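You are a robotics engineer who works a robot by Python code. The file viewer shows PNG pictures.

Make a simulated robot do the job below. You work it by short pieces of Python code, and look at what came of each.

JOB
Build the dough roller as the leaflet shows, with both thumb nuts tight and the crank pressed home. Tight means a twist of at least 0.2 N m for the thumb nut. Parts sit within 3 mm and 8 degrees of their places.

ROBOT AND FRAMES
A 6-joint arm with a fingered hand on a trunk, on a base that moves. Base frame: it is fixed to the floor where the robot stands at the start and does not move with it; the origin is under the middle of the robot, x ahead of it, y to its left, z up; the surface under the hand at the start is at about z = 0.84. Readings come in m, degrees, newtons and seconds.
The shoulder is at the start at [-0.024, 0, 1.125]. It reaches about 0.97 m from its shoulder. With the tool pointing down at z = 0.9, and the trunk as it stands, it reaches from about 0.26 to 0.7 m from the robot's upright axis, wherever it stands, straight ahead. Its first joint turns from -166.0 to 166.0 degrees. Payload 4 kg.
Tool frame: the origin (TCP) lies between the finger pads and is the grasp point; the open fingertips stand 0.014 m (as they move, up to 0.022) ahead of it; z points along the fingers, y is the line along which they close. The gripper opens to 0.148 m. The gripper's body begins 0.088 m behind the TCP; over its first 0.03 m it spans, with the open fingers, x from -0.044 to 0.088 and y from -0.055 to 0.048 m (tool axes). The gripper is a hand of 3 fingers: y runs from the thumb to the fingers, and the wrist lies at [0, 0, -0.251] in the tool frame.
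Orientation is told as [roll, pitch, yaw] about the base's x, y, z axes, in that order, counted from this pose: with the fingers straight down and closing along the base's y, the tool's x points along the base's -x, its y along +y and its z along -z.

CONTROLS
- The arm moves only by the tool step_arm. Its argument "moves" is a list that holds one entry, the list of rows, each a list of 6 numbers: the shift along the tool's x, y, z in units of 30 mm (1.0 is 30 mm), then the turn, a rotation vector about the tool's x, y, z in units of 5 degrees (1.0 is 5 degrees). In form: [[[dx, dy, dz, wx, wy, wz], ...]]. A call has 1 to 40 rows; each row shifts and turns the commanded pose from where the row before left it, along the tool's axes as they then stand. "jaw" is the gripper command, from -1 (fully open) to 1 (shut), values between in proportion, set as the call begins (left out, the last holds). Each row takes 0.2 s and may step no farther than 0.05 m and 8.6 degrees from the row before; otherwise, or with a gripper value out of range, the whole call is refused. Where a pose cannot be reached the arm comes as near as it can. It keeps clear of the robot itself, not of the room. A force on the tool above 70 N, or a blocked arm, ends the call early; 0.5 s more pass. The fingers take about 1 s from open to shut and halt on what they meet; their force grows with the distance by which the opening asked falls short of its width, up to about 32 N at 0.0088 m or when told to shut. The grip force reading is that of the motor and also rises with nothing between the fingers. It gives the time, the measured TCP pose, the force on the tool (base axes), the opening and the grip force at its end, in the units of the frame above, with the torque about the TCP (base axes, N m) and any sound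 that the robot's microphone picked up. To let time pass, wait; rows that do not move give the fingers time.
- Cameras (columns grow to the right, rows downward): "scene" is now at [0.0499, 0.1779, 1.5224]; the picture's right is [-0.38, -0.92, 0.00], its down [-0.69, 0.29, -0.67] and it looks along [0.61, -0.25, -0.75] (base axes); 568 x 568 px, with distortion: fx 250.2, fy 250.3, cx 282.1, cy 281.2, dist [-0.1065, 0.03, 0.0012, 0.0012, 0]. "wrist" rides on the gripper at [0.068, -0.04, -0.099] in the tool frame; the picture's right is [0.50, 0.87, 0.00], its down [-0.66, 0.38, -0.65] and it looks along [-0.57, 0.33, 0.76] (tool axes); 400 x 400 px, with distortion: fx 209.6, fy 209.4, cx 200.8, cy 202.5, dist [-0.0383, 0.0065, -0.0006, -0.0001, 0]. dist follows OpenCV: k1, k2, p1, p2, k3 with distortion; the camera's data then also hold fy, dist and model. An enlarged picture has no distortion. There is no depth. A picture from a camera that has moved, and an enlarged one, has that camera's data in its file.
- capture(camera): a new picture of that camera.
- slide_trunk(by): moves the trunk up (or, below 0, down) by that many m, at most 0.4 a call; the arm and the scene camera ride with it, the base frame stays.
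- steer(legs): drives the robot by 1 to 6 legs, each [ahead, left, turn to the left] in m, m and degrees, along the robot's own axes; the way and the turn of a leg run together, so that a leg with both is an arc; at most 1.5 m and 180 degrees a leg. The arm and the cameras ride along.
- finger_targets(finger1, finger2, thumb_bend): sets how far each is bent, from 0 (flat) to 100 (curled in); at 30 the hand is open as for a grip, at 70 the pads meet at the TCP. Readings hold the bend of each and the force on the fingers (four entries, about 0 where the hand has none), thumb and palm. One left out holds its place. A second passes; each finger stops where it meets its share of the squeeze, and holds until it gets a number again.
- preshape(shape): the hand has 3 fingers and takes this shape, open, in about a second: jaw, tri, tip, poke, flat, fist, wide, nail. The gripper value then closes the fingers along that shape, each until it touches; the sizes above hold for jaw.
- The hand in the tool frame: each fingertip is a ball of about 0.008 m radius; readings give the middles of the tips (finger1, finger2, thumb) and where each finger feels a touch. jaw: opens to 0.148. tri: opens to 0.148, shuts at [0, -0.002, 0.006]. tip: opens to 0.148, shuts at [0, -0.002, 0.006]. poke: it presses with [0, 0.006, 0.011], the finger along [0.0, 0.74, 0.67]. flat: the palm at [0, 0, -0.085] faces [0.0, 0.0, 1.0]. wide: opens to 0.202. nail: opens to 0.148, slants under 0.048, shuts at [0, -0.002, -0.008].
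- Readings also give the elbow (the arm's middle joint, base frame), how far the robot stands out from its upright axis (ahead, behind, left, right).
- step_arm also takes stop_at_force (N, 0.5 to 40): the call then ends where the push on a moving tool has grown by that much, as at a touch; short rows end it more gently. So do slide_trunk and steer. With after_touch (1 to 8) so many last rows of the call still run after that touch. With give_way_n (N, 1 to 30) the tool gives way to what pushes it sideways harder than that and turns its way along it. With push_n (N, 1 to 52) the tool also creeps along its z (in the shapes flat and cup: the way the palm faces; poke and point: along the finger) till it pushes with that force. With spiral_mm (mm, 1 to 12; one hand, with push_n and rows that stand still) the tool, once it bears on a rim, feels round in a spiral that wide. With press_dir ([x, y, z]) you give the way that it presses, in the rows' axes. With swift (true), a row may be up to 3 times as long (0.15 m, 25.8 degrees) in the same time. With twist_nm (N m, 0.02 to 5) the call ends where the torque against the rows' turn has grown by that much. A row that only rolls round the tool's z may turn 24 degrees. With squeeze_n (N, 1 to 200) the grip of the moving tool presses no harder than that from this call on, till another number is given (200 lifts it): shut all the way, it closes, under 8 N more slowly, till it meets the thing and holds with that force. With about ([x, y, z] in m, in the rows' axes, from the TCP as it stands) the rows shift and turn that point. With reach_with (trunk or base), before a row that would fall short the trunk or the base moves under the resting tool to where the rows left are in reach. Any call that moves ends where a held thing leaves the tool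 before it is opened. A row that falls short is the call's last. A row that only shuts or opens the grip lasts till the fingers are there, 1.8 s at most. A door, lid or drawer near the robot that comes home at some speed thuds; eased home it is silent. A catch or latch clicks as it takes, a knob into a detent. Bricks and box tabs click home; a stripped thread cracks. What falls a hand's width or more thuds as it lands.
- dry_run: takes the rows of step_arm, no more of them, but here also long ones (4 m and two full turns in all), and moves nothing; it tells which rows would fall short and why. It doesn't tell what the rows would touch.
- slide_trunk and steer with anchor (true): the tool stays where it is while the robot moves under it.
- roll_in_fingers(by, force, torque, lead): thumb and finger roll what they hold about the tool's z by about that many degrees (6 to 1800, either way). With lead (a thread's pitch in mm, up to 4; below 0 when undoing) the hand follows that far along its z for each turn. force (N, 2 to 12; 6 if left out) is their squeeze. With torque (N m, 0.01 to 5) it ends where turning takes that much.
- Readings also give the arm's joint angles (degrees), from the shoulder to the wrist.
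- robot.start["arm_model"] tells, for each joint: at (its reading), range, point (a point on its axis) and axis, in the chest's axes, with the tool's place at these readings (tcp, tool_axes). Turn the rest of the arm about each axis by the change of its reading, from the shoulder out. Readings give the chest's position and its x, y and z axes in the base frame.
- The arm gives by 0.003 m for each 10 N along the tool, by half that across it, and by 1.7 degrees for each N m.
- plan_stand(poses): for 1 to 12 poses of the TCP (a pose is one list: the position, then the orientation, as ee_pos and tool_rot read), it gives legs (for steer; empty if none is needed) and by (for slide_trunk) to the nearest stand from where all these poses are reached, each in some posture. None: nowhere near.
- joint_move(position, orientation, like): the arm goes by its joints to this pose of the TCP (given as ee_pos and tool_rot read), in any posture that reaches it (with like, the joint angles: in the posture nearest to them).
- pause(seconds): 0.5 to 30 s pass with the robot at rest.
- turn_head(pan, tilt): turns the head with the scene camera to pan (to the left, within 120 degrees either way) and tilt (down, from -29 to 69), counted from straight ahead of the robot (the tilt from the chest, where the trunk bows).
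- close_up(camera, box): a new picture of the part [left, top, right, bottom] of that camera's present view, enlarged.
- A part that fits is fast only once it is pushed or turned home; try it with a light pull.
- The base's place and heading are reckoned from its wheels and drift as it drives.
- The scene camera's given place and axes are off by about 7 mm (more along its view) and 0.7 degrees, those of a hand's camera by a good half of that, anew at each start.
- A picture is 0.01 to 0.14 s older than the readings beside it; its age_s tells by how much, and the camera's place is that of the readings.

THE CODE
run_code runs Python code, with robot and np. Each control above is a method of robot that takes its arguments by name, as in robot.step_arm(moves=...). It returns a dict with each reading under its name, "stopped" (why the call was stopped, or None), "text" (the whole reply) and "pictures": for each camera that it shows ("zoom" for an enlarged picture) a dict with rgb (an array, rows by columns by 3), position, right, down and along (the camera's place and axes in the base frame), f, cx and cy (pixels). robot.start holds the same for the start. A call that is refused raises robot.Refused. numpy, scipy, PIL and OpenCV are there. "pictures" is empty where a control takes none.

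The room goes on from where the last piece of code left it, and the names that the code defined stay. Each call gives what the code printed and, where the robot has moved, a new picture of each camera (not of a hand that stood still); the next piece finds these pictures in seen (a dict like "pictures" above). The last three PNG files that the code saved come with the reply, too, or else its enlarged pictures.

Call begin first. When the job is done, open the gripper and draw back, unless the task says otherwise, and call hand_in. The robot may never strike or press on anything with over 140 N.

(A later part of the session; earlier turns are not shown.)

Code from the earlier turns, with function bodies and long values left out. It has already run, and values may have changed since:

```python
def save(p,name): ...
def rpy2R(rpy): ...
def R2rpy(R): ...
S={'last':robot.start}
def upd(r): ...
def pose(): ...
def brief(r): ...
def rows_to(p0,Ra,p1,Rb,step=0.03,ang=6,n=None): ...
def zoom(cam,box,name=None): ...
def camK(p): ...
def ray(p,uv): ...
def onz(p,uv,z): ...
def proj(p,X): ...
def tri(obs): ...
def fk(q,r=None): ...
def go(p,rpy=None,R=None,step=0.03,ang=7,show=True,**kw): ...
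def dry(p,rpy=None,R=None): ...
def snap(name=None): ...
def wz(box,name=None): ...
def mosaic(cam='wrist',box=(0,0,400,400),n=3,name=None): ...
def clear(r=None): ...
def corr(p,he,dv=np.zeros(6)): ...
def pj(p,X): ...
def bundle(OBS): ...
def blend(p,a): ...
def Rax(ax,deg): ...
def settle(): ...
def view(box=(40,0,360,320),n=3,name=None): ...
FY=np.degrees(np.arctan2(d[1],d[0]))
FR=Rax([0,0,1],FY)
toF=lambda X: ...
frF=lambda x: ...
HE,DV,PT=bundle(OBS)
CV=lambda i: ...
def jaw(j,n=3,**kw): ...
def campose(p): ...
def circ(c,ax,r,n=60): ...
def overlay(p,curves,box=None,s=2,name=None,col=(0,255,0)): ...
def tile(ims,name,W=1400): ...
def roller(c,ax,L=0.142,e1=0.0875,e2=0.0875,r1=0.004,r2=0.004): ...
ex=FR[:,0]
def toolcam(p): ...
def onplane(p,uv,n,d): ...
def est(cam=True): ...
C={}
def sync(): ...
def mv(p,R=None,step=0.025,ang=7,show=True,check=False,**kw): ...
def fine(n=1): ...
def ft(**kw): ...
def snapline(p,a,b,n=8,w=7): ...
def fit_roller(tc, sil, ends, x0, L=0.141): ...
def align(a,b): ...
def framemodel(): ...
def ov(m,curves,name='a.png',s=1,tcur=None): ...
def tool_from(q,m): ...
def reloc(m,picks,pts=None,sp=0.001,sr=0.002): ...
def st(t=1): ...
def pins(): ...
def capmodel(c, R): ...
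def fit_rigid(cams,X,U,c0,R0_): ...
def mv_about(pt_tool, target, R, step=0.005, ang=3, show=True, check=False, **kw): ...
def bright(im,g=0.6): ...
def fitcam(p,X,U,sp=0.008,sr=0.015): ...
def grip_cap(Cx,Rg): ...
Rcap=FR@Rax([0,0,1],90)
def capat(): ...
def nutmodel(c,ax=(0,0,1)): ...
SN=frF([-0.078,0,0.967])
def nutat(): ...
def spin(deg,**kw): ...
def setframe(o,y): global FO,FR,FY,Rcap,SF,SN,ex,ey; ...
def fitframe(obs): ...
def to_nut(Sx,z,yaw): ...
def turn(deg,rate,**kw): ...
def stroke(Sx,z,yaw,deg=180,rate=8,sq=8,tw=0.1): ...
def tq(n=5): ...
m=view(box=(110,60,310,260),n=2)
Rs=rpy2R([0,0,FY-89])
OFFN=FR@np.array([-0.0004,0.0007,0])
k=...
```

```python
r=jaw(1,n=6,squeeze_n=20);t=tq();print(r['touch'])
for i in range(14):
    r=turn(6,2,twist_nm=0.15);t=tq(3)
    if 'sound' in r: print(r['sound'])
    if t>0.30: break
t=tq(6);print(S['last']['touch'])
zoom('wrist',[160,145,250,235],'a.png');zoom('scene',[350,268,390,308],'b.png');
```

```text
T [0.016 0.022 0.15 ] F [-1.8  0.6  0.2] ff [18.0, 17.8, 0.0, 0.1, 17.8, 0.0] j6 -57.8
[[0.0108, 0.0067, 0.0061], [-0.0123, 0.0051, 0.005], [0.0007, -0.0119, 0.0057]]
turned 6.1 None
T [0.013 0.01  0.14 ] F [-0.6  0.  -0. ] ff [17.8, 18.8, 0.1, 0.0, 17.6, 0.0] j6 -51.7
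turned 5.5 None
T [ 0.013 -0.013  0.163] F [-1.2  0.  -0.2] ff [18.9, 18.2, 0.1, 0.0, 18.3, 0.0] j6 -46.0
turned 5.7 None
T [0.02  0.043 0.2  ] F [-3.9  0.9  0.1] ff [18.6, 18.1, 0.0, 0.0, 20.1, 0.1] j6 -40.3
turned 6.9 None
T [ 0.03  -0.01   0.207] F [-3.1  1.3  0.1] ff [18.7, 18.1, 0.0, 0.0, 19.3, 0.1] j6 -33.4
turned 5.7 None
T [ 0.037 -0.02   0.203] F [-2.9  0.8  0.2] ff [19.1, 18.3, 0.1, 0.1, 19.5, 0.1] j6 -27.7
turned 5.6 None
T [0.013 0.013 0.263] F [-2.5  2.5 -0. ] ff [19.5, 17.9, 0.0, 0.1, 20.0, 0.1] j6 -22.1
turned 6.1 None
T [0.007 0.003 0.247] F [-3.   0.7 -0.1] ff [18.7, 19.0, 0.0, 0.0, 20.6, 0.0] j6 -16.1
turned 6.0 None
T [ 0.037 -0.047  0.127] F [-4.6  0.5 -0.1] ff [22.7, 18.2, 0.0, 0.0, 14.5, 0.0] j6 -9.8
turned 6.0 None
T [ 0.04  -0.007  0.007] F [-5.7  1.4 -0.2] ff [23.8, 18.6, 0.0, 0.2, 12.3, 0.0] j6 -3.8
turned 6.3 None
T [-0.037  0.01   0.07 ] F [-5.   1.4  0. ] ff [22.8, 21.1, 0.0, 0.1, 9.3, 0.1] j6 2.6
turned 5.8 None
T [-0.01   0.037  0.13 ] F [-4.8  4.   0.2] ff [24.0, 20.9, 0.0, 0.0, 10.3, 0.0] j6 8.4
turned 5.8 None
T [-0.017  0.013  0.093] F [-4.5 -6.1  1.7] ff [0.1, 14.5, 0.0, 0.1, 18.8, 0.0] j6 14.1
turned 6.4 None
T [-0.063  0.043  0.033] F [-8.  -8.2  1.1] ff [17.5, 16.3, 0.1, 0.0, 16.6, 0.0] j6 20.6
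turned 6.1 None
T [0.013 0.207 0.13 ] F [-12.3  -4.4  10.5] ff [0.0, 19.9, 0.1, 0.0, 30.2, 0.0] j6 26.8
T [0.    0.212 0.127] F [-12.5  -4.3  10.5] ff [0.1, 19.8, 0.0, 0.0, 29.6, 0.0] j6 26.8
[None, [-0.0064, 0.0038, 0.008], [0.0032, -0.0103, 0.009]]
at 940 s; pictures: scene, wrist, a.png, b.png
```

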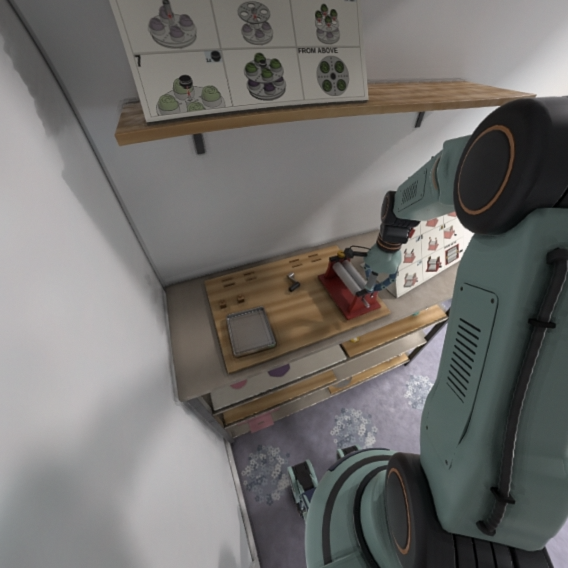

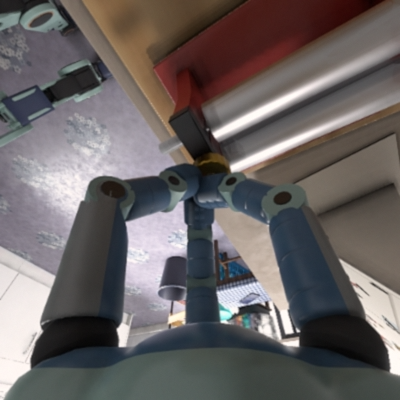

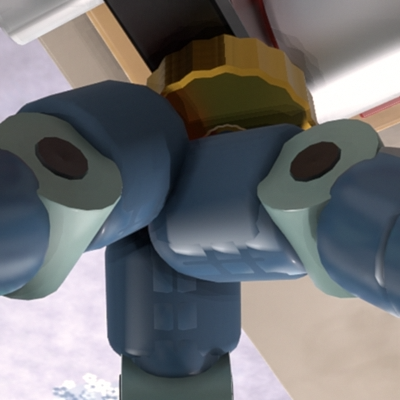

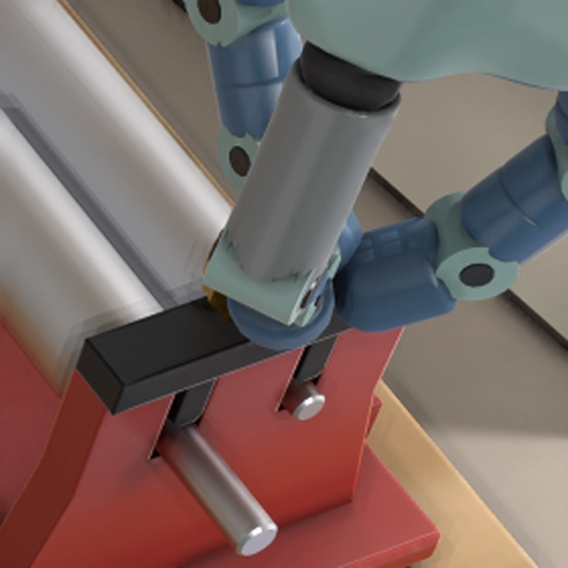

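```python
print([k for k in S['last'].keys()])
sync();r=mv(C['p']+[0,0,0.004],step=0.002);r=jaw(0.4,n=5);r=mv(C['p']+[0,0,0.035],step=0.006)
upd(robot.preshape(shape='jaw'));jaw(-1)
sync();r=mv([0.50,-0.12,1.02],rpy2R([0,0,-110]),check=True)
m1=view(box=(50,20,350,320),n=3);ov(m1,framemodel()[-1:]+capmodel(frF([0.078,0,0.955]),Rcap)[:1]+capmodel(frF([-0.078,0,0.955]),Rcap)[:1],name='a.png')
r=mv([0.49,-0.17,1.02],rpy2R([0,0,-25]),check=True)
m2=view(box=(50,0,350,300),n=3);ov(m2,framemodel()[-1:]+capmodel(frF([0.078,0,0.955]),Rcap)[:1]+capmodel(frF([-0.078,0,0.955]),Rcap)[:1],name='b.png');
```

```text
['stopped', 'text', 'clock', 'ee_pos', 'tool_rot', 'force', 'mean force', 'ft_torque', 'gripper_width', 'gripper_force', 'shape', 'bend', 'finger forces', 'fingertips', 'touch', 'joint angles', 'elbow', 'trunk travel left (down, up)', 'robot x, y, heading', 'stands out', 'chest position', 'chest axes', 'head pan, tilt', 'pictures']
pos [0.4288, -0.1861, 0.9788] rot [-0.5, -0.5, -141.9] F [-10.3, -3.6, 0.5] T [-0.05, 0.14, 0.11] w 0.0154 gf 20.3 stop None
pos [0.4333, -0.1841, 1.0138] rot [-0.1, 0.0, -141.9] F [-0.2, 1.2, 0.6] T [0.01, 0.0, 0.01] w 0.0433 gf 0.0 stop None
pos [0.5, -0.12, 1.0193] rot [0.1, -0.2, -109.9] F [0.8, 0.4, 0.0] T [-0.03, 0.01, -0.02] w 0.147 gf 0.0 stop None
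view 50 [ 0.4998 -0.1205  1.0193] [0.2, -0.1, -110.0]
pos [0.4907, -0.1714, 1.0184] rot [-0.1, -0.1, -25.0] F [0.3, 0.6, 1.0] T [0.01, -0.03, 0.0] w 0.147 gf 0.1 stop None
view 51 [ 0.4907 -0.1716  1.0183] [-0.1, -0.1, -25.0]
at 953 s; pictures: scene, wrist, a.png, b.png
```

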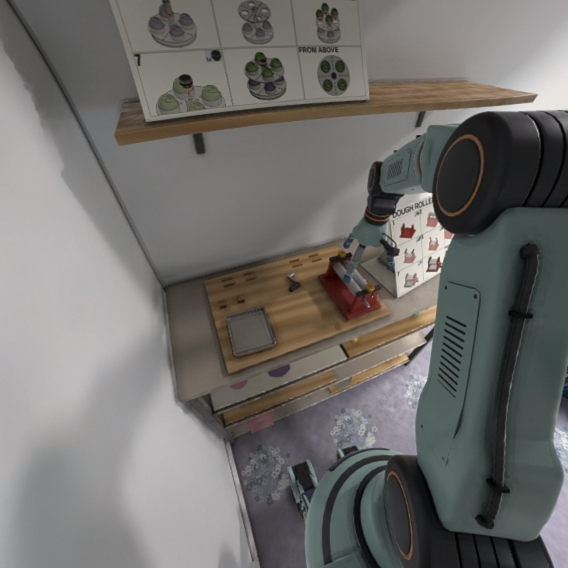

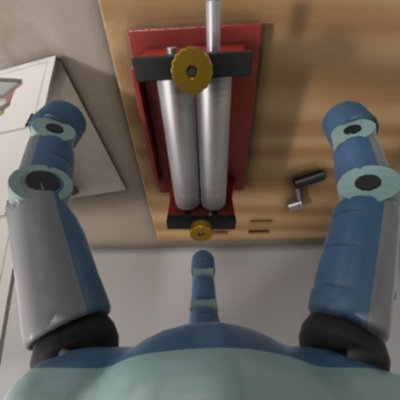

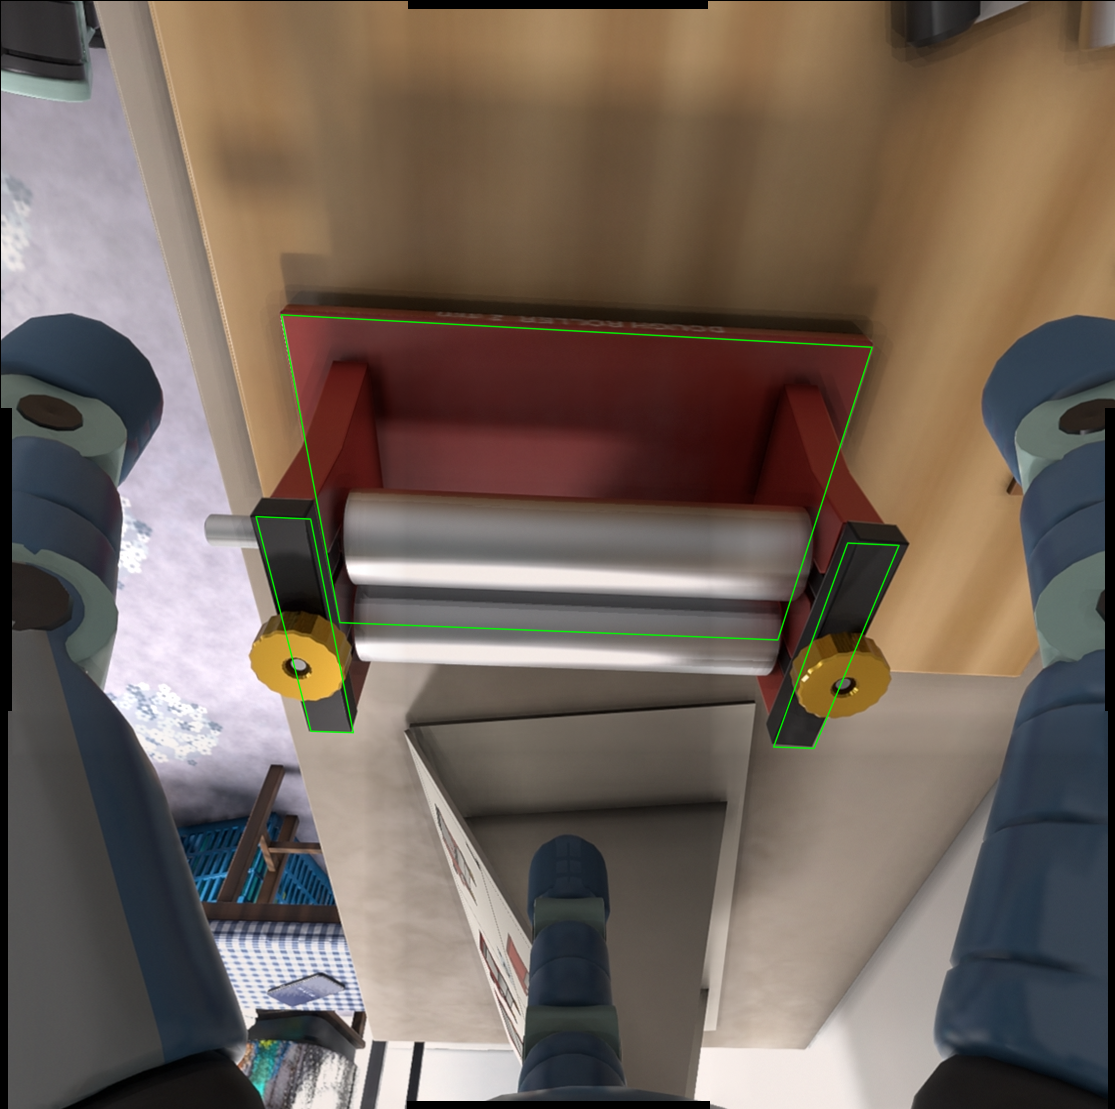

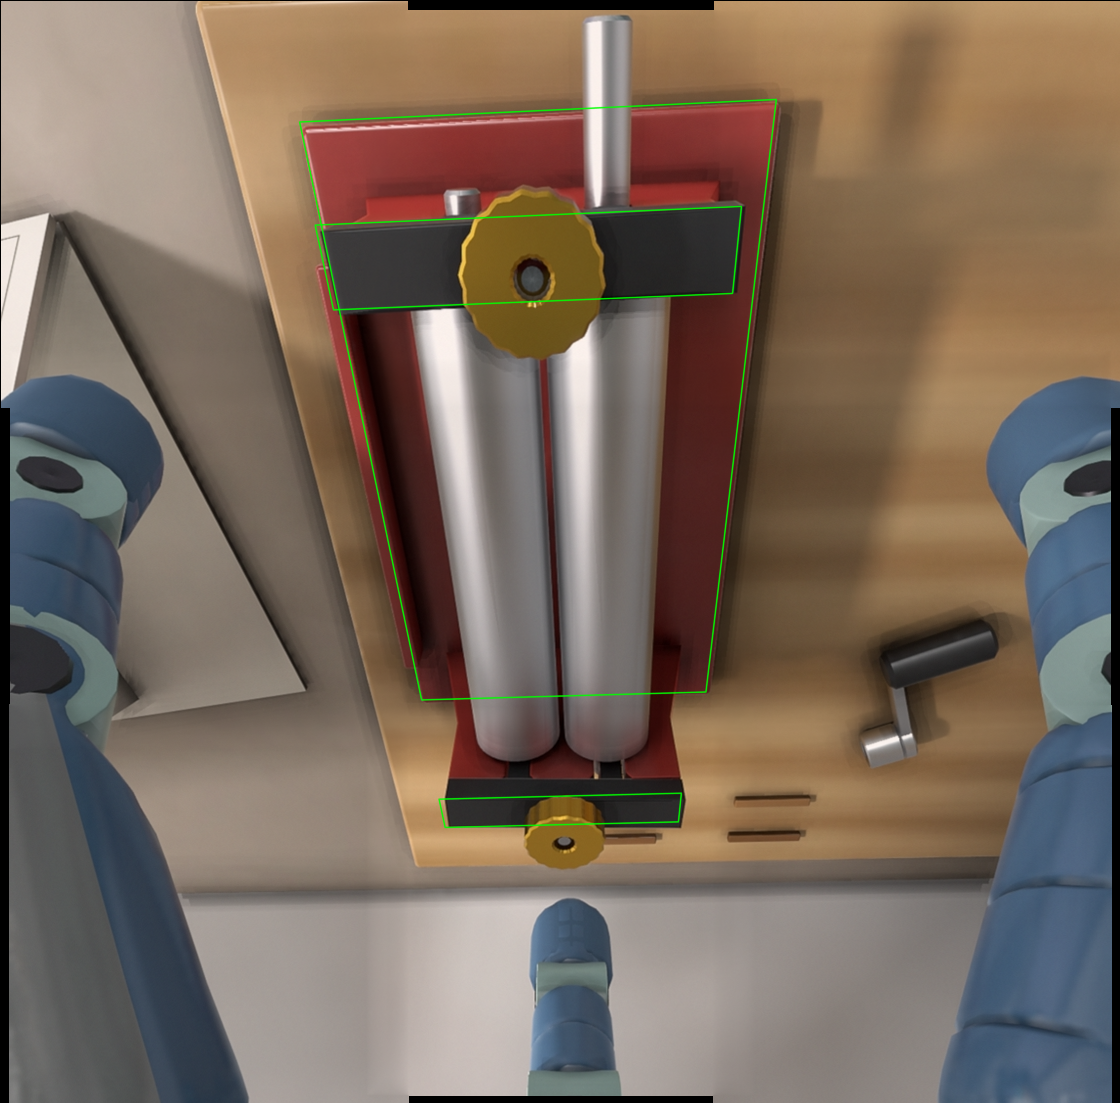

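```python
q1,q2=fitframe([(m1,dict(bNf=(280,315),bFf=(873,346),sN=(298,665),sF=(843,684))),(m2,dict(bNb=(304,129),bNf=(781,102),bFf=(709,691),bFb=(423,699),sN=(532,277),sF=(564,841),foot=(306,689)))])
for u1,u2 in(((297,667),(533,280)),((843,686),(564,844))):
    X,e=tri([(q1,u1),(q2,u2)]);print('nut top',toF(X)*1000,e)
upd(robot.preshape(shape='tip'));r=jaw(0.55,n=6)
sync();r=mv(SN+[0,0,0.025],rpy2R([0,0,FY-30]),check=True)
to_nut(SN+FR@[0,0.0004,0],0.9722,FY-30)
jaw(1,n=6,squeeze_n=20);r=st();tq()
zoom('wrist',[160,145,250,235],'a.png');
```

```text
res [ 0.5 -0.8 -0.2 -0.7  1.2  0.2 -0.7  0.3  0.6  0.5 -1.1  0.8 -0.2  0.  -0.2 -1.5 -0.6  0.7  0.2  1.2  1.3  1.5 -0.1 -0.3  0.  -1.3 -0.3  0.  -0.6 -1.  -0.1
 -0.4 -0.4 -0.1]
shift [-2.3376  0.124   0.    ] 0.5135428048984956
nut top [-77.9594   0.42   968.5076] [0.31, 0.31]
nut top [ 78.1062   0.1447 968.3566] [0.42, 0.42]
pos [0.4339, -0.1851, 0.9919] rot [0.0, 0.3, -22.5] F [-0.1, -0.6, 0.1] T [-0.04, 0.0, 0.01] w 0.0331 gf 0.0 stop None
err [-0.5  0.6  0.1] [ 0.01 -0.25 -0.11]
at nut err [ 0.1 -0.8 -0.5]
  again [-1.2  0.7 -0.4]
F [-0.46, 1.18, 0.31] T [0.0, 0.05, -0.06] ff [17.0, 18.1, 0.0, 0.0, 17.8, 0.1] touch [[0.0099, 0.0062, 0.0051], [-0.0108, 0.0058, 0.0057], [-0.0004, -0.0139, 0.0049]] tips [[0.0141, 0.0085, 0.0053], [-0.0155, 0.0091, 0.0067], [-0.0005, -0.0179, 0.005]] [66.0, 65.0, 64.0]
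T [ 0.006  0.002 -0.048] F [-0.7  1.5 -0.2] ff [17.2, 18.0, 0.0, 0.1, 18.4, 0.0] j6 -92.9
at 968 s; pictures: scene, wrist, a.png
```

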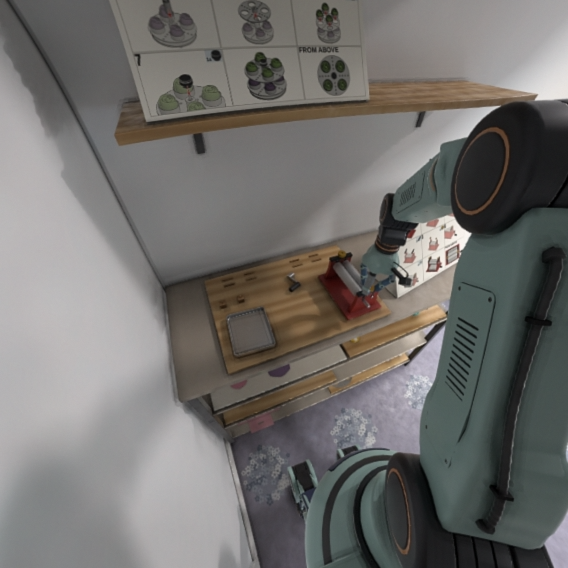

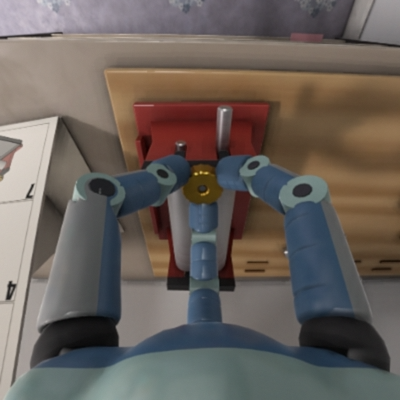

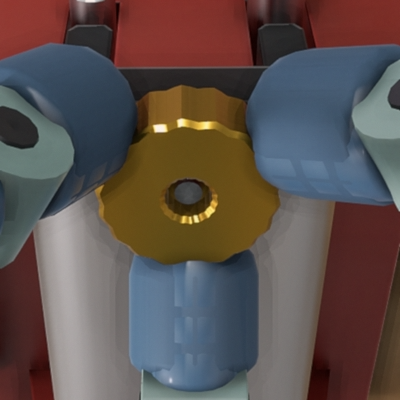

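```python
zz=zoom('wrist',[160,145,250,235]);nc=onplane(toolcam(zz),(189,200),[0,0,1],0.0035);print(nc*1000)
best=0
for i in range(16):
    j0=S['last']['joint angles'][6]
    r=upd(robot.step_arm(moves=[[[0,0,0,0,0,0.3]]*2],about=[float(nc[0]),float(nc[1]),0.0]))
    if 'sound' in r: print(r['sound'])
    t=tq(3);F=np.array(S['last']['mean force']);ff=S['last']['finger forces']
    best=max(best,t)
    if t>0.305 or t<best-0.07 or np.hypot(*F[:2])>6 or min(ff[0],ff[1],ff[4])<12: break
t=tq(6);print(S['last']['touch'])
zoom('wrist',[160,145,250,235],'a.png');zoom('scene',[350,268,390,308],'b.png');
```

```text
[-1.7975 -0.4449  3.5   ]
T [-0.007 -0.033 -0.03 ] F [-0.5  0.2 -2.3] ff [18.0, 16.6, 0.0, 0.1, 18.2, 0.1] j6 -89.7
T [0.013 0.013 0.05 ] F [-1.2  0.1 -3.3] ff [18.0, 16.9, 0.0, 0.0, 18.9, 0.0] j6 -86.9
T [0.007 0.01  0.12 ] F [-1.8  0.2 -3.1] ff [18.6, 16.2, 0.0, 0.0, 18.3, 0.0] j6 -84.1
T [-0.01   0.007  0.18 ] F [-1.6  0.2 -0.8] ff [18.5, 17.1, 0.1, 0.0, 18.1, 0.1] j6 -81.3
T [0.007 0.013 0.23 ] F [-2.9  0.   0.1] ff [19.5, 16.4, 0.1, 0.0, 19.0, 0.1] j6 -78.3
T [-0.003  0.003  0.307] F [-1.6  0.2 -0.1] ff [19.4, 17.9, 0.0, 0.1, 18.8, 0.0] j6 -75.5
T [ 0.008 -0.002  0.282] F [-1.6  0.3 -0. ] ff [19.5, 17.8, 0.0, 0.0, 19.0, 0.1] j6 -75.6
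[[0.0106, 0.0051, 0.0046], [-0.0109, 0.0063, 0.005], [0.0001, -0.0133, 0.0049]]
at 984 s; pictures: scene, wrist, a.png, b.png
```

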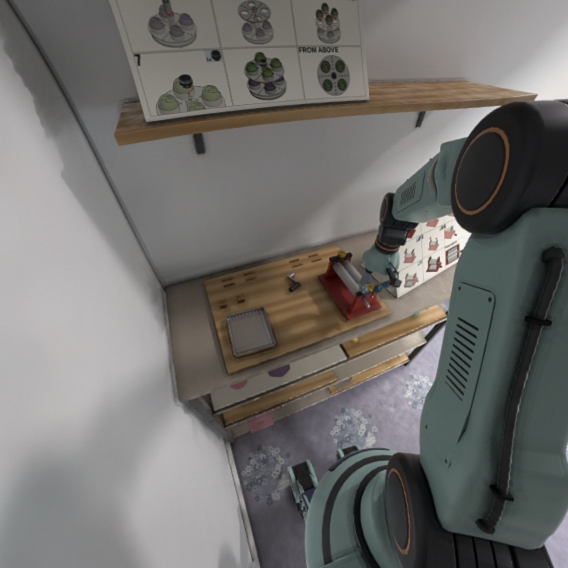

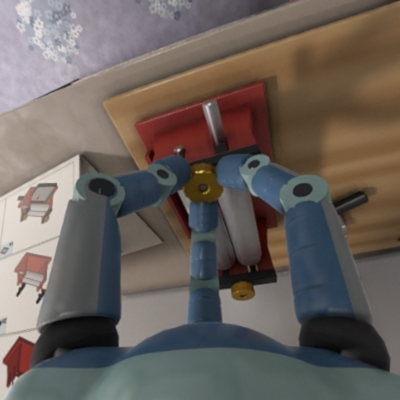

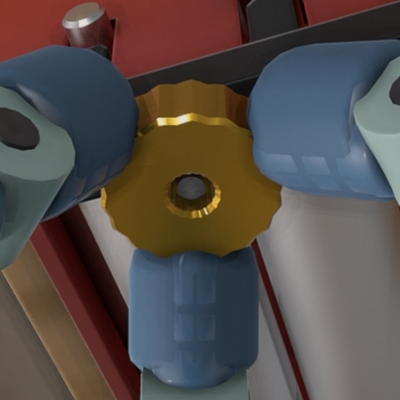

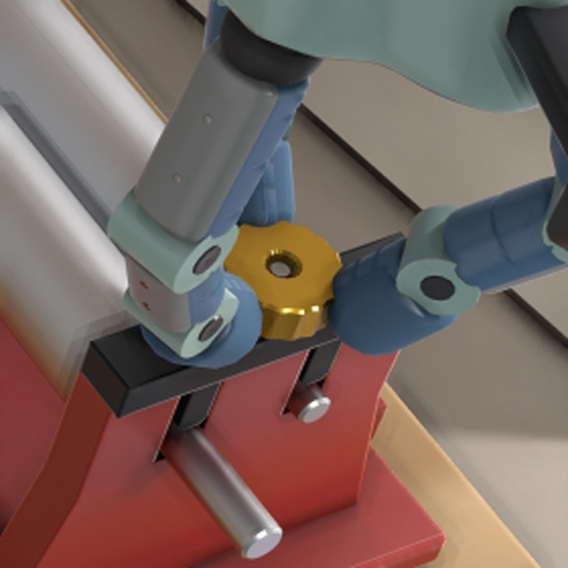

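```python
for i in range(2):
    r=upd(robot.step_arm(moves=[[[0,0,0,0,0,0.3]]*2],about=[float(nc[0]),float(nc[1]),0.0]))
    if 'sound' in r: print(r['sound'])
    t=tq(5)
    if t>0.32 or t<0.25: break
r=jaw(0.55,n=5);sync();r=mv(C['p']+[0,0,0.035],step=0.006)
zoom('scene',[315,235,395,315],'b.png')
upd(robot.preshape(shape='jaw'));jaw(-1);sync()
r=mv([0.55,-0.02,1.0],rpy2R([0,0,-60]),check=True)
r=mv([0.60,0.0,0.93],rpy2R([0,0,-100]),check=True)
mA=view(box=(120,60,300,240),n=2,name='a.png');
```

```text
T [-0.008  0.022  0.288] F [-3.3  0.  -0.1] ff [20.0, 17.0, 0.0, 0.0, 19.9, 0.1] j6 -72.5
T [0.006 0.008 0.298] F [-3.8 -1.8 -0. ] ff [19.1, 16.5, 0.0, 0.1, 20.7, 0.1] j6 -69.4
pos [0.4376, -0.1831, 1.0074] rot [0.1, 0.2, -46.5] F [0.3, 1.1, 0.6] T [-0.04, 0.01, 0.0] w 0.0339 gf 0.0 stop None
pos [0.5497, -0.0192, 0.9989] rot [-0.3, -0.3, -60.3] F [0.5, 0.3, 0.1] T [0.01, 0.0, 0.04] w 0.1474 gf 0.1 stop None
pos [0.6006, 0.0013, 0.9302] rot [-0.2, 0.1, -100.3] F [1.3, -1.0, -0.2] T [0.0, 0.04, 0.0] w 0.1474 gf 0.0 stop None
view 52 [0.6002 0.0013 0.9306] [0.0, 0.2, -100.2]
at 1002 s; pictures: scene, wrist, b.png, a.png
```

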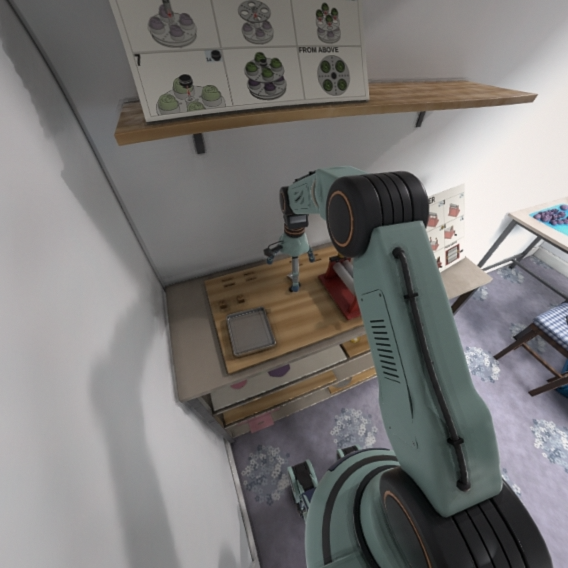

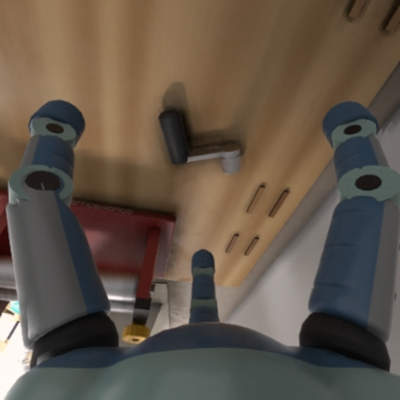

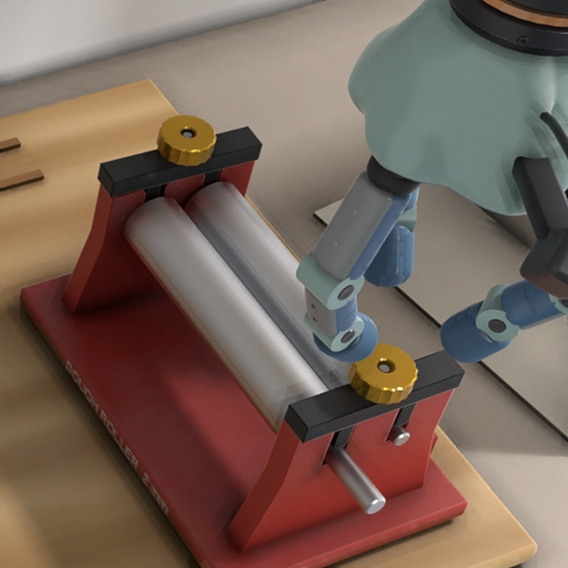

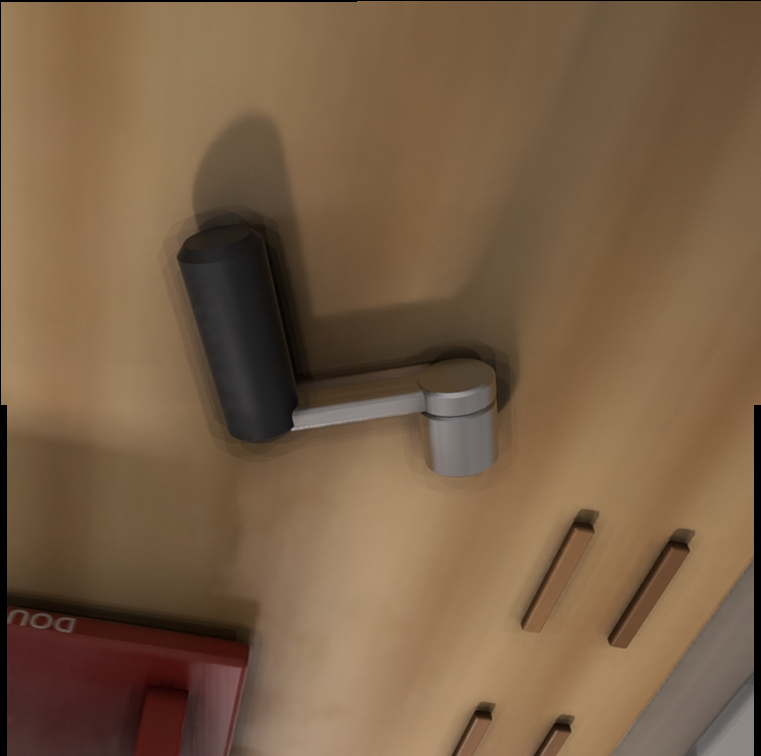

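```python
q52=corr(mA,HE)
Hb,e=tri([(q52,(457,377)),(CV(12),(426,572)),(CV(8),(688,591)),(CV(3),(189,77))]);print('hub back',Hb,e)
Ho,e=tri([(CV(3),(271,72)),(CV(8),(625,614))]);print('hub open',Ho,e)
Ko,e=tri([(q52,(217,241)),(CV(12),(231,502)),(CV(8),(768,372)),(CV(3),(135,268))]);print('handle out',Ko,e)
Ki,e=tri([(CV(3),(272,265)),(CV(8),(607,457))]);print('handle in',Ki,e)
a=(Ko-Ki);print(np.linalg.norm(a),np.linalg.norm(Hb-Ho));a/=np.linalg.norm(a);b=Ki-Ho;print(b@a);b-=a*(b@a);print(np.linalg.norm(b));b/=np.linalg.norm(b);print(a,b)
def crankmodel(o,R,L=0.045,h0=0.0155,h1=0.0605):
    a,b,n=R.T
    return [circ(o,a,0.009),circ(o,a,0.005),circ(o+a*0.020,a,0.009),circ(o+a*h0+b*L,a,0.009),circ(o+a*(h1-0.0015)+b*L,a,0.009),
            np.array([o+a*x+b*y+n*z for x,y,z in[(0.015,0.007,0.006),(0.015,L-0.007,0.006),(0.020,L-0.007,0.006),(0.020,0.007,0.006),(0.020,0.007,-0.006),(0.020,L-0.007,-0.006),(0.015,L-0.007,-0.006),(0.015,0.007,-0.006)]])]
KR=np.stack([a,b,np.cross(a,b)],1);Ko_=Ho
tile([overlay(v,crankmodel(Ko_,KR),s=s) for v,s in((q52,1.8),(CV(3),2),(CV(8),1.8),(CV(12),2))],'a.png')
```

```text
hub back [0.6235 0.0046 0.8635] [0.96, 0.5, 1.44, 0.42]
hub open [ 0.6337 -0.0143  0.8624] [0.31, 0.31]
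handle out [0.565  0.0153 0.8638] [0.42, 1.0, 0.76, 1.66]
handle in [ 0.5853 -0.0222  0.8621] [0.5, 0.5]
0.04269500515940711 0.02155547731991257
0.016043663072574682
0.046388414601907034
[-0.4749  0.8791  0.0408] [-0.88   -0.4745 -0.0208]
at 1002 s; pictures: a.png
```

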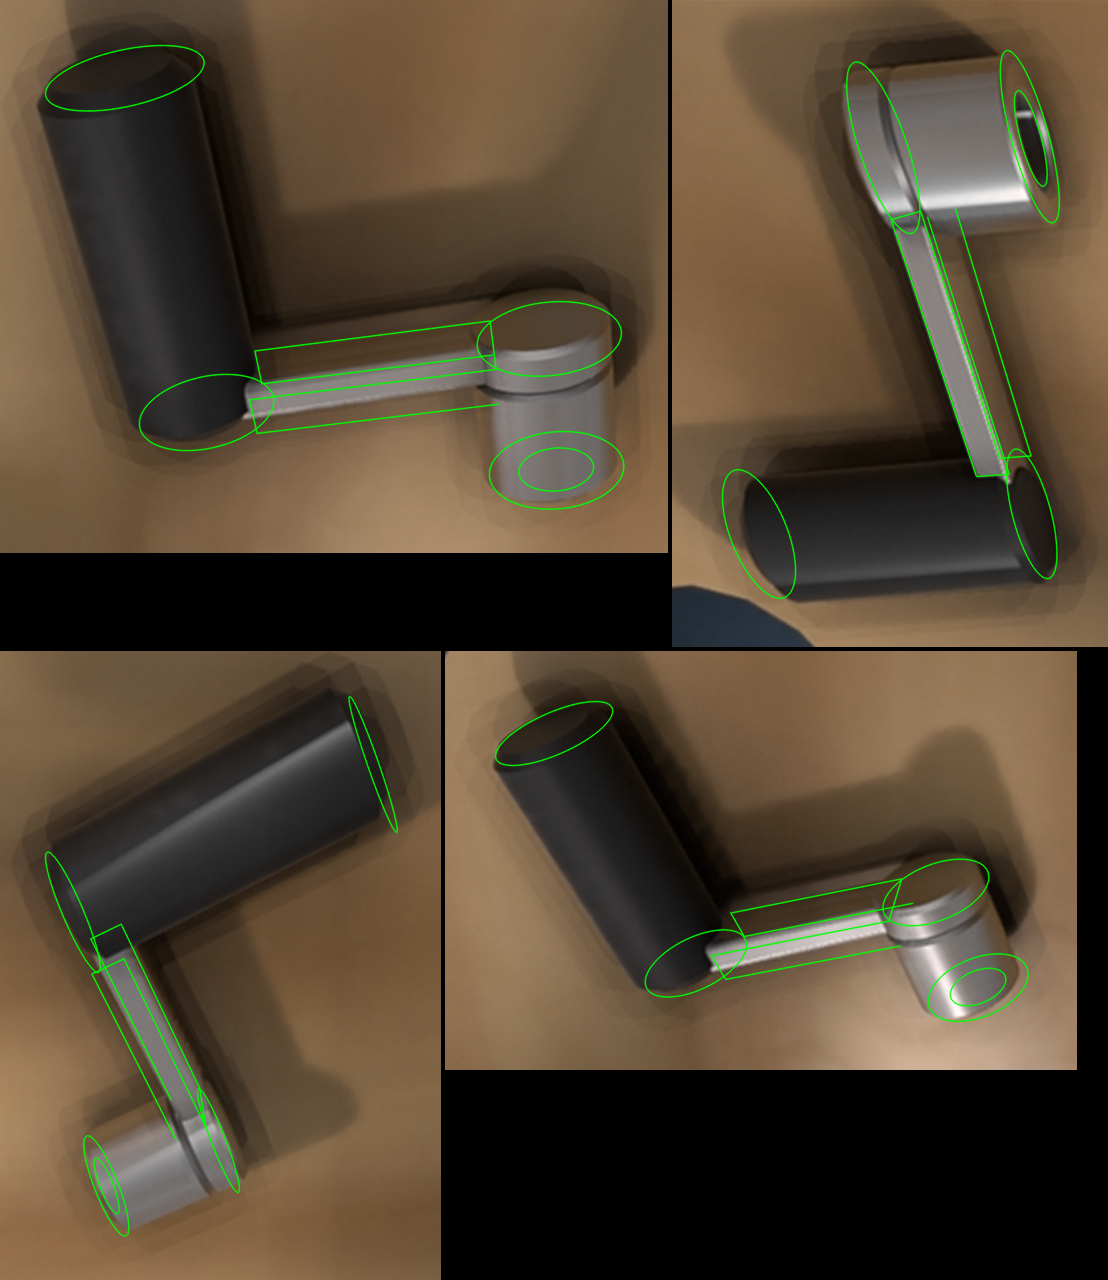

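```python
def crankmodel(o,R,L=0.046):
    a,b,n=R.T
    return [circ(o,a,0.008),circ(o,a,0.005),circ(o+a*0.0215,a,0.008),circ(o+a*0.0175+b*L,a,0.009),circ(o+a*0.0565+b*L,a,0.009),
            np.array([o+a*x+b*y+n*z for x,y,z in[(0.016,0.006,0.006),(0.016,L-0.007,0.006),(0.0215,L-0.007,0.006),(0.0215,0.006,0.006),(0.016,0.006,0.006)]])]
a=np.array([-0.475,0.88,0.0]);a/=np.linalg.norm(a);b=np.array([-a[1],a[0],0.022]);b/=np.linalg.norm(b);KR=np.stack([a,b,np.cross(a,b)],1);KO=np.array([0.6337,-0.0143,0.8627])
tile([overlay(v,crankmodel(KO,KR),s=s) for v,s in((q52,1.8),(CV(3),2),(CV(8),1.8),(CV(12),2))],'a.png')
r=mv([0.58,0.02,0.95],rpy2R([0,0,-151.6]),check=True)
ft(finger1=69,finger2=69,thumb_bend=58);st(1.5)
r=upd(robot.step_arm(moves=[[[0]*6]],jaw=1.0,squeeze_n=12));print(r['fingertips'],r['clock'])
ft(finger1=69,finger2=69,thumb_bend=58);st(1)
for th in(45,60):
    dry(frF([-0.16,0.0,0.93]),R=Rax(ex,th)@rpy2R([0,0,FY-90]));dry(frF([-0.12,0.003,0.90]),R=Rax(ex,th)@rpy2R([0,0,FY-90]))
```

```text
pos [0.579, 0.0184, 0.9489] rot [0.1, 0.2, -151.7] F [0.6, -0.6, -1.7] T [0.0, 0.01, 0.01] w 0.1474 gf 0.1 stop None
bend [53.0, 53.0, 57.0] tips [[0.0326, 0.0189, 0.0116], [-0.0316, 0.0192, 0.0114], [0.0003, -0.0431, 0.0116]] ff [0.0, 0.0, 0.0, 0.0, 0.1, 0.0] F [0.0, -0.5, 0.5] gf 0.0 touch None
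F [-0.07, 0.0, -0.05] T [0.01, -0.02, -0.02] ff [0.0, 0.0, 0.1, 0.0, 0.0, 0.1] touch None tips [[0.0093, 0.0053, 0.0059], [-0.0083, 0.0049, 0.0056], [0.0005, -0.0317, 0.0058]] [69.0, 69.0, 57.0]
[[0.0057, 0.0039, 0.0067], [-0.0066, 0.0031, 0.0085], [-0.0005, -0.0082, 0.007]] 1008.4
bend [69.0, 69.0, 58.0] tips [[0.0081, 0.0054, 0.0055], [-0.009, 0.0051, 0.0056], [0.0001, -0.0297, 0.0069]] ff [0.0, 0.0, 0.0, 0.0, 0.0, 0.0] F [0.5, 0.2, -0.1] gf 0.0 touch None
F [0.15, 0.18, -0.1] T [0.02, 0.01, -0.02] ff [0.0, 0.0, 0.0, 0.0, 0.1, 0.1] touch None tips [[0.0081, 0.0054, 0.0055], [-0.009, 0.0051, 0.0056], [-0.0003, -0.0326, 0.0065]] [69.0, 69.0, 57.0]
every row is in reach
fingertips at the last pose, as now bent (base frame): [[0.356, -0.183, 0.933], [0.358, -0.194, 0.921], [0.32, -0.193, 0.927]]
every row is in reach
fingertips at the last pose, as now bent (base frame): [[0.396, -0.175, 0.902], [0.397, -0.187, 0.89], [0.36, -0.185, 0.897]]
every row is in reach
fingertips at the last pose, as now bent (base frame): [[0.357, -0.183, 0.935], [0.358, -0.192, 0.92], [0.32, -0.192, 0.928]]
every row is in reach
fingertips at the last pose, as now bent (base frame): [[0.396, -0.175, 0.904], [0.397, -0.184, 0.89], [0.359, -0.184, 0.898]]
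at 1011 s; pictures: scene, wrist, a.png
```

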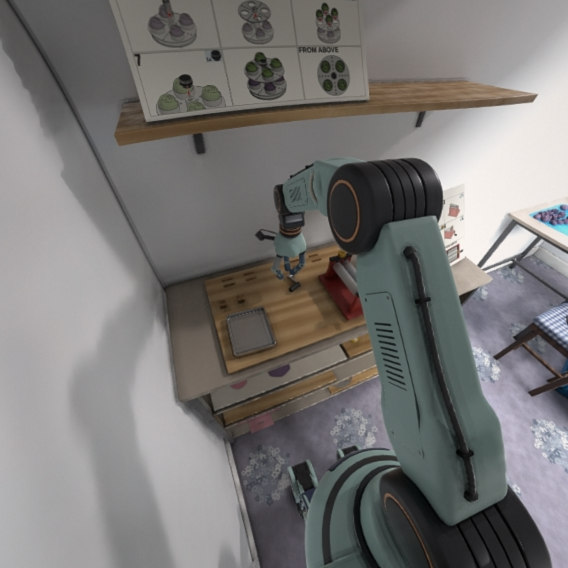

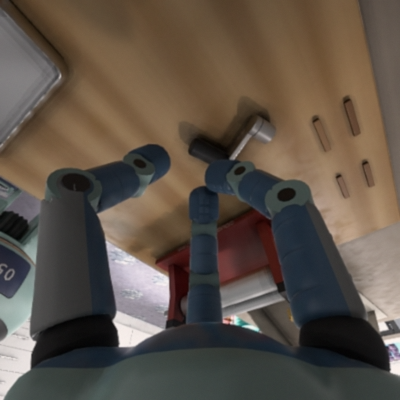

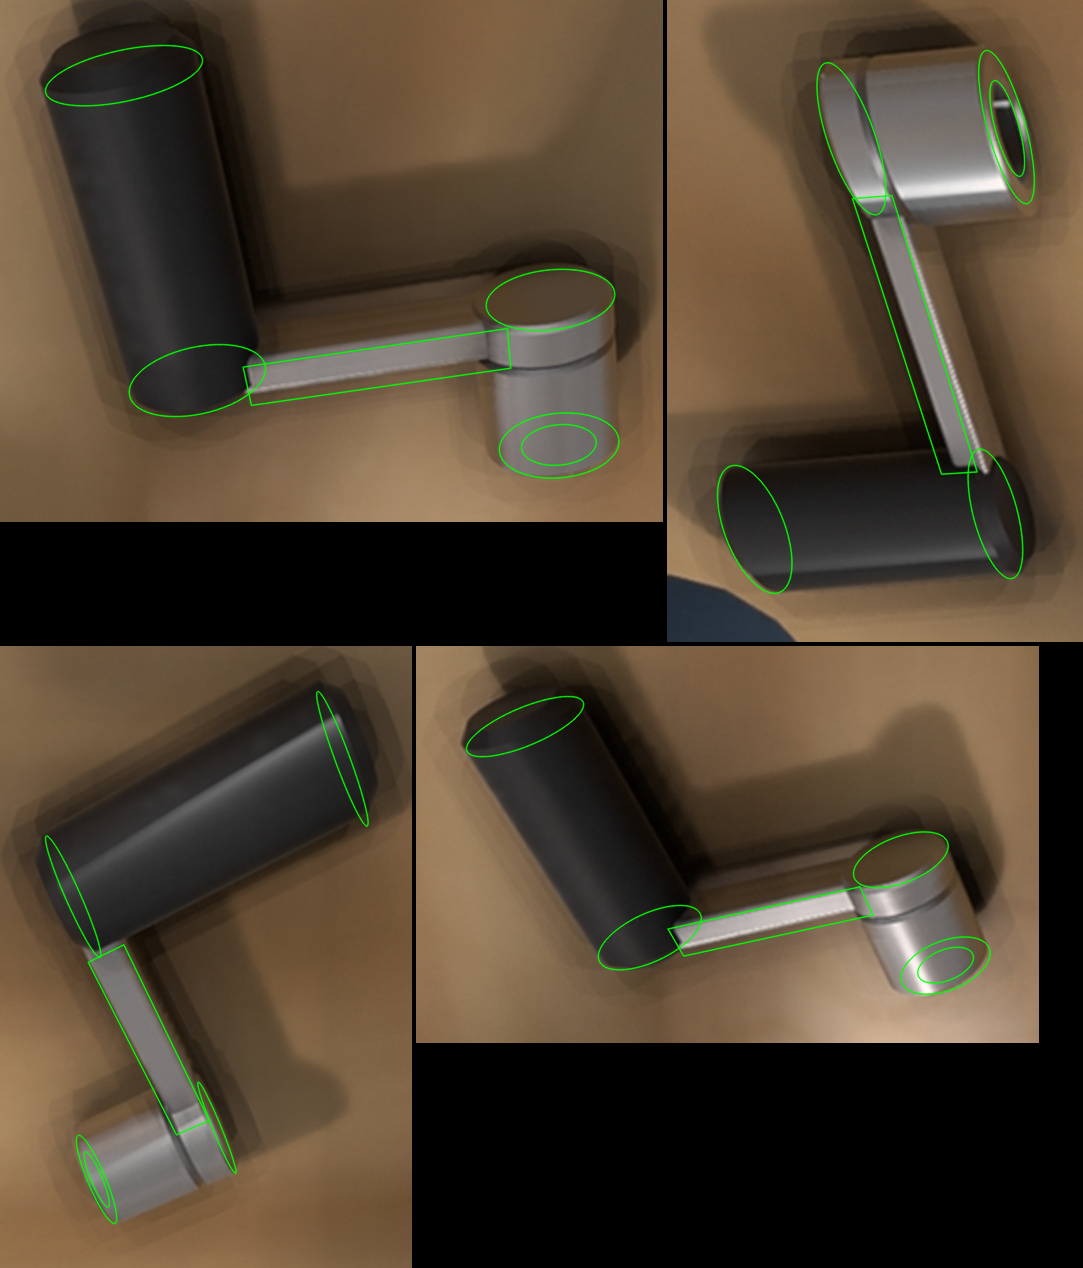

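```python
r=robot.capture(camera='wrist'); print(r['text'])
```

```text
taken
at 1011 s; pictures: none, as the robot has not moved
```

```python
print(S['last']['text'])
print(C)
m=view(box=(60,40,380,360),n=2)
ov(m,crankmodel(KO,KR),name='a.png')
zoom('scene',[150,150,450,450],'b.png')
zoom('scene',[230,220,310,300],'c.png')
```

```text
clock: 1010.7
ee_pos: [0.5791, 0.0182, 0.9489]
tool_rot: [0.1, 0.2, -151.5]
force: [-0.5, -0.3, 0.0]
mean force: [0.15, 0.18, -0.1]
ft_torque: [0.02, 0.01, -0.02]
gripper_width: 0.0223
gripper_force: 0.1
shape: fingers
bend: [69.0, 69.0, 57.0]
finger forces: [0.0, 0.0, 0.0, 0.0, 0.1, 0.1]
fingertips: [[0.0081, 0.0054, 0.0055], [-0.009, 0.0051, 0.0056], [-0.0003, -0.0326, 0.0065]]
joint angles: [-1.9, 38.1, 0.0, 78.0, -0.3, 56.1, 63.5]
elbow: [0.2729, 0.0088, 1.3634]
trunk travel left (down, up): [-0.275, 0.042]
robot x, y, heading: [0.0007, -0.0027, 0.2]
stands out: [0.644, 0.278, 0.351, 0.26]
chest position: [-0.0548, -0.0005, 1.1301]
chest axes: [[0.9912, 0.0, -0.1322], [0.0, 1.0, 0.0], [0.1322, 0.0, 0.9912]]
head pan, tilt: [-15.0, 48.0]
{'p': array([0.58, 0.02, 0.95]), 'R': array([[ 0.8796,  0.4756,  0.    ],
       [ 0.4756, -0.8796,  0.    ],
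       [ 0.    ,  0.    , -1.    ]])}
view 53 [0.5791 0.0182 0.9489] [0.1, 0.2, -151.5]
at 1011 s; pictures: scene, wrist, a.png, b.png, c.png
```

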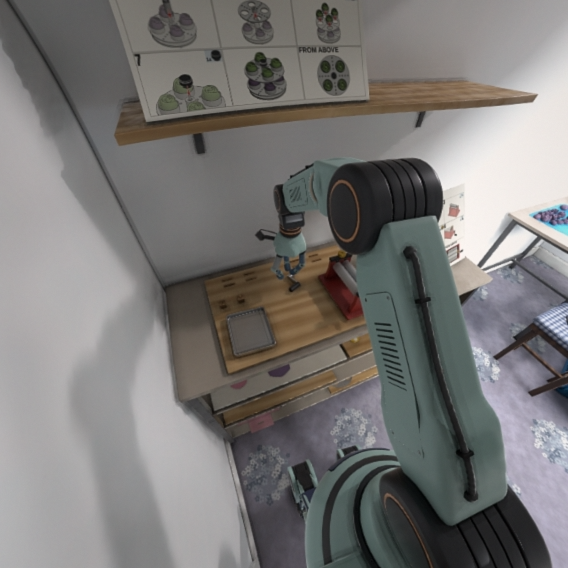

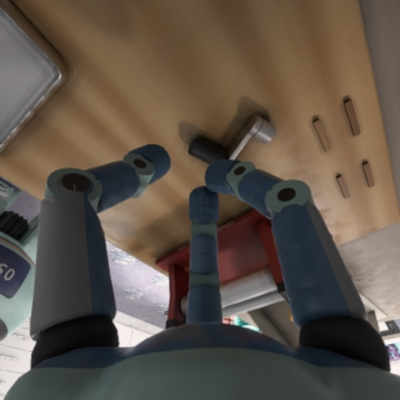

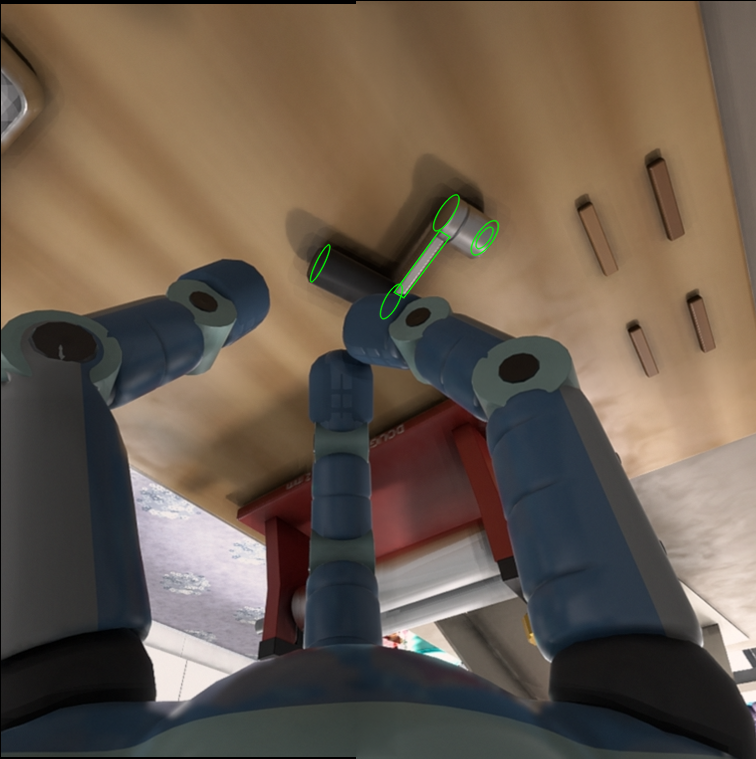

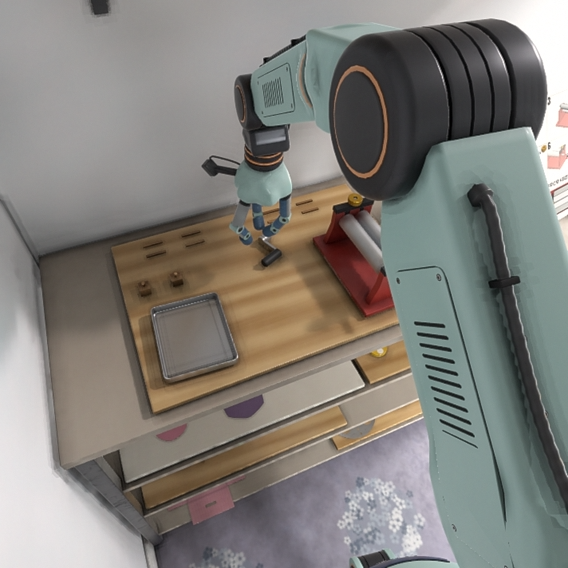

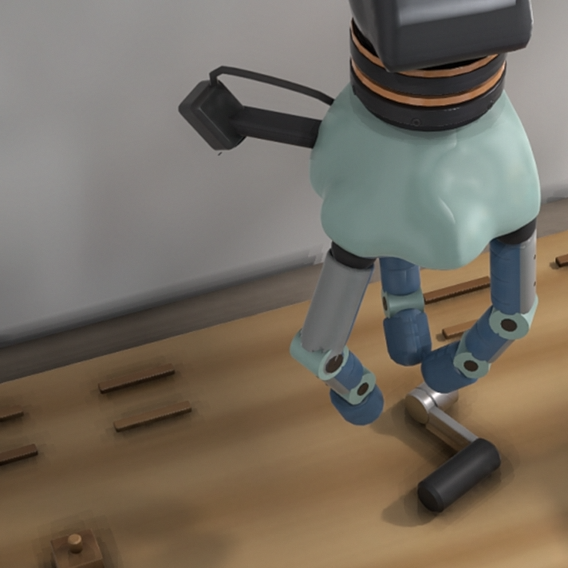

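```python
a,b,n=KR.T
pg=KO+a*(0.0188-0.007-0.004)+b*0.026; pg[2]=0.895
print(pg)
mv(pg,C['R'],step=0.012,check=True); fine(2)
m=view(box=(100,60,340,300),n=2)
ov(m,crankmodel(KO,KR),name='a.png')
z=zoom('scene',[270,255,320,305],'b.png')
```

```text
[ 0.6071 -0.0198  0.895 ]
pos [0.6053, -0.0194, 0.8935] rot [0.1, 0.2, -152.0] F [0.1, -0.2, 0.2] T [-0.01, -0.03, 0.0] w 0.0223 gf 0.1 stop None
err [-1.  -0.5 -1.2] [-0.   -0.17 -0.43]
err [ 0.5 -0.2  0.4] [0.14 0.34 0.15]
view 54 [ 0.6067 -0.0185  0.8933] [0.2, 0.1, -151.6]
at 1016 s; pictures: scene, wrist, a.png, b.png
```

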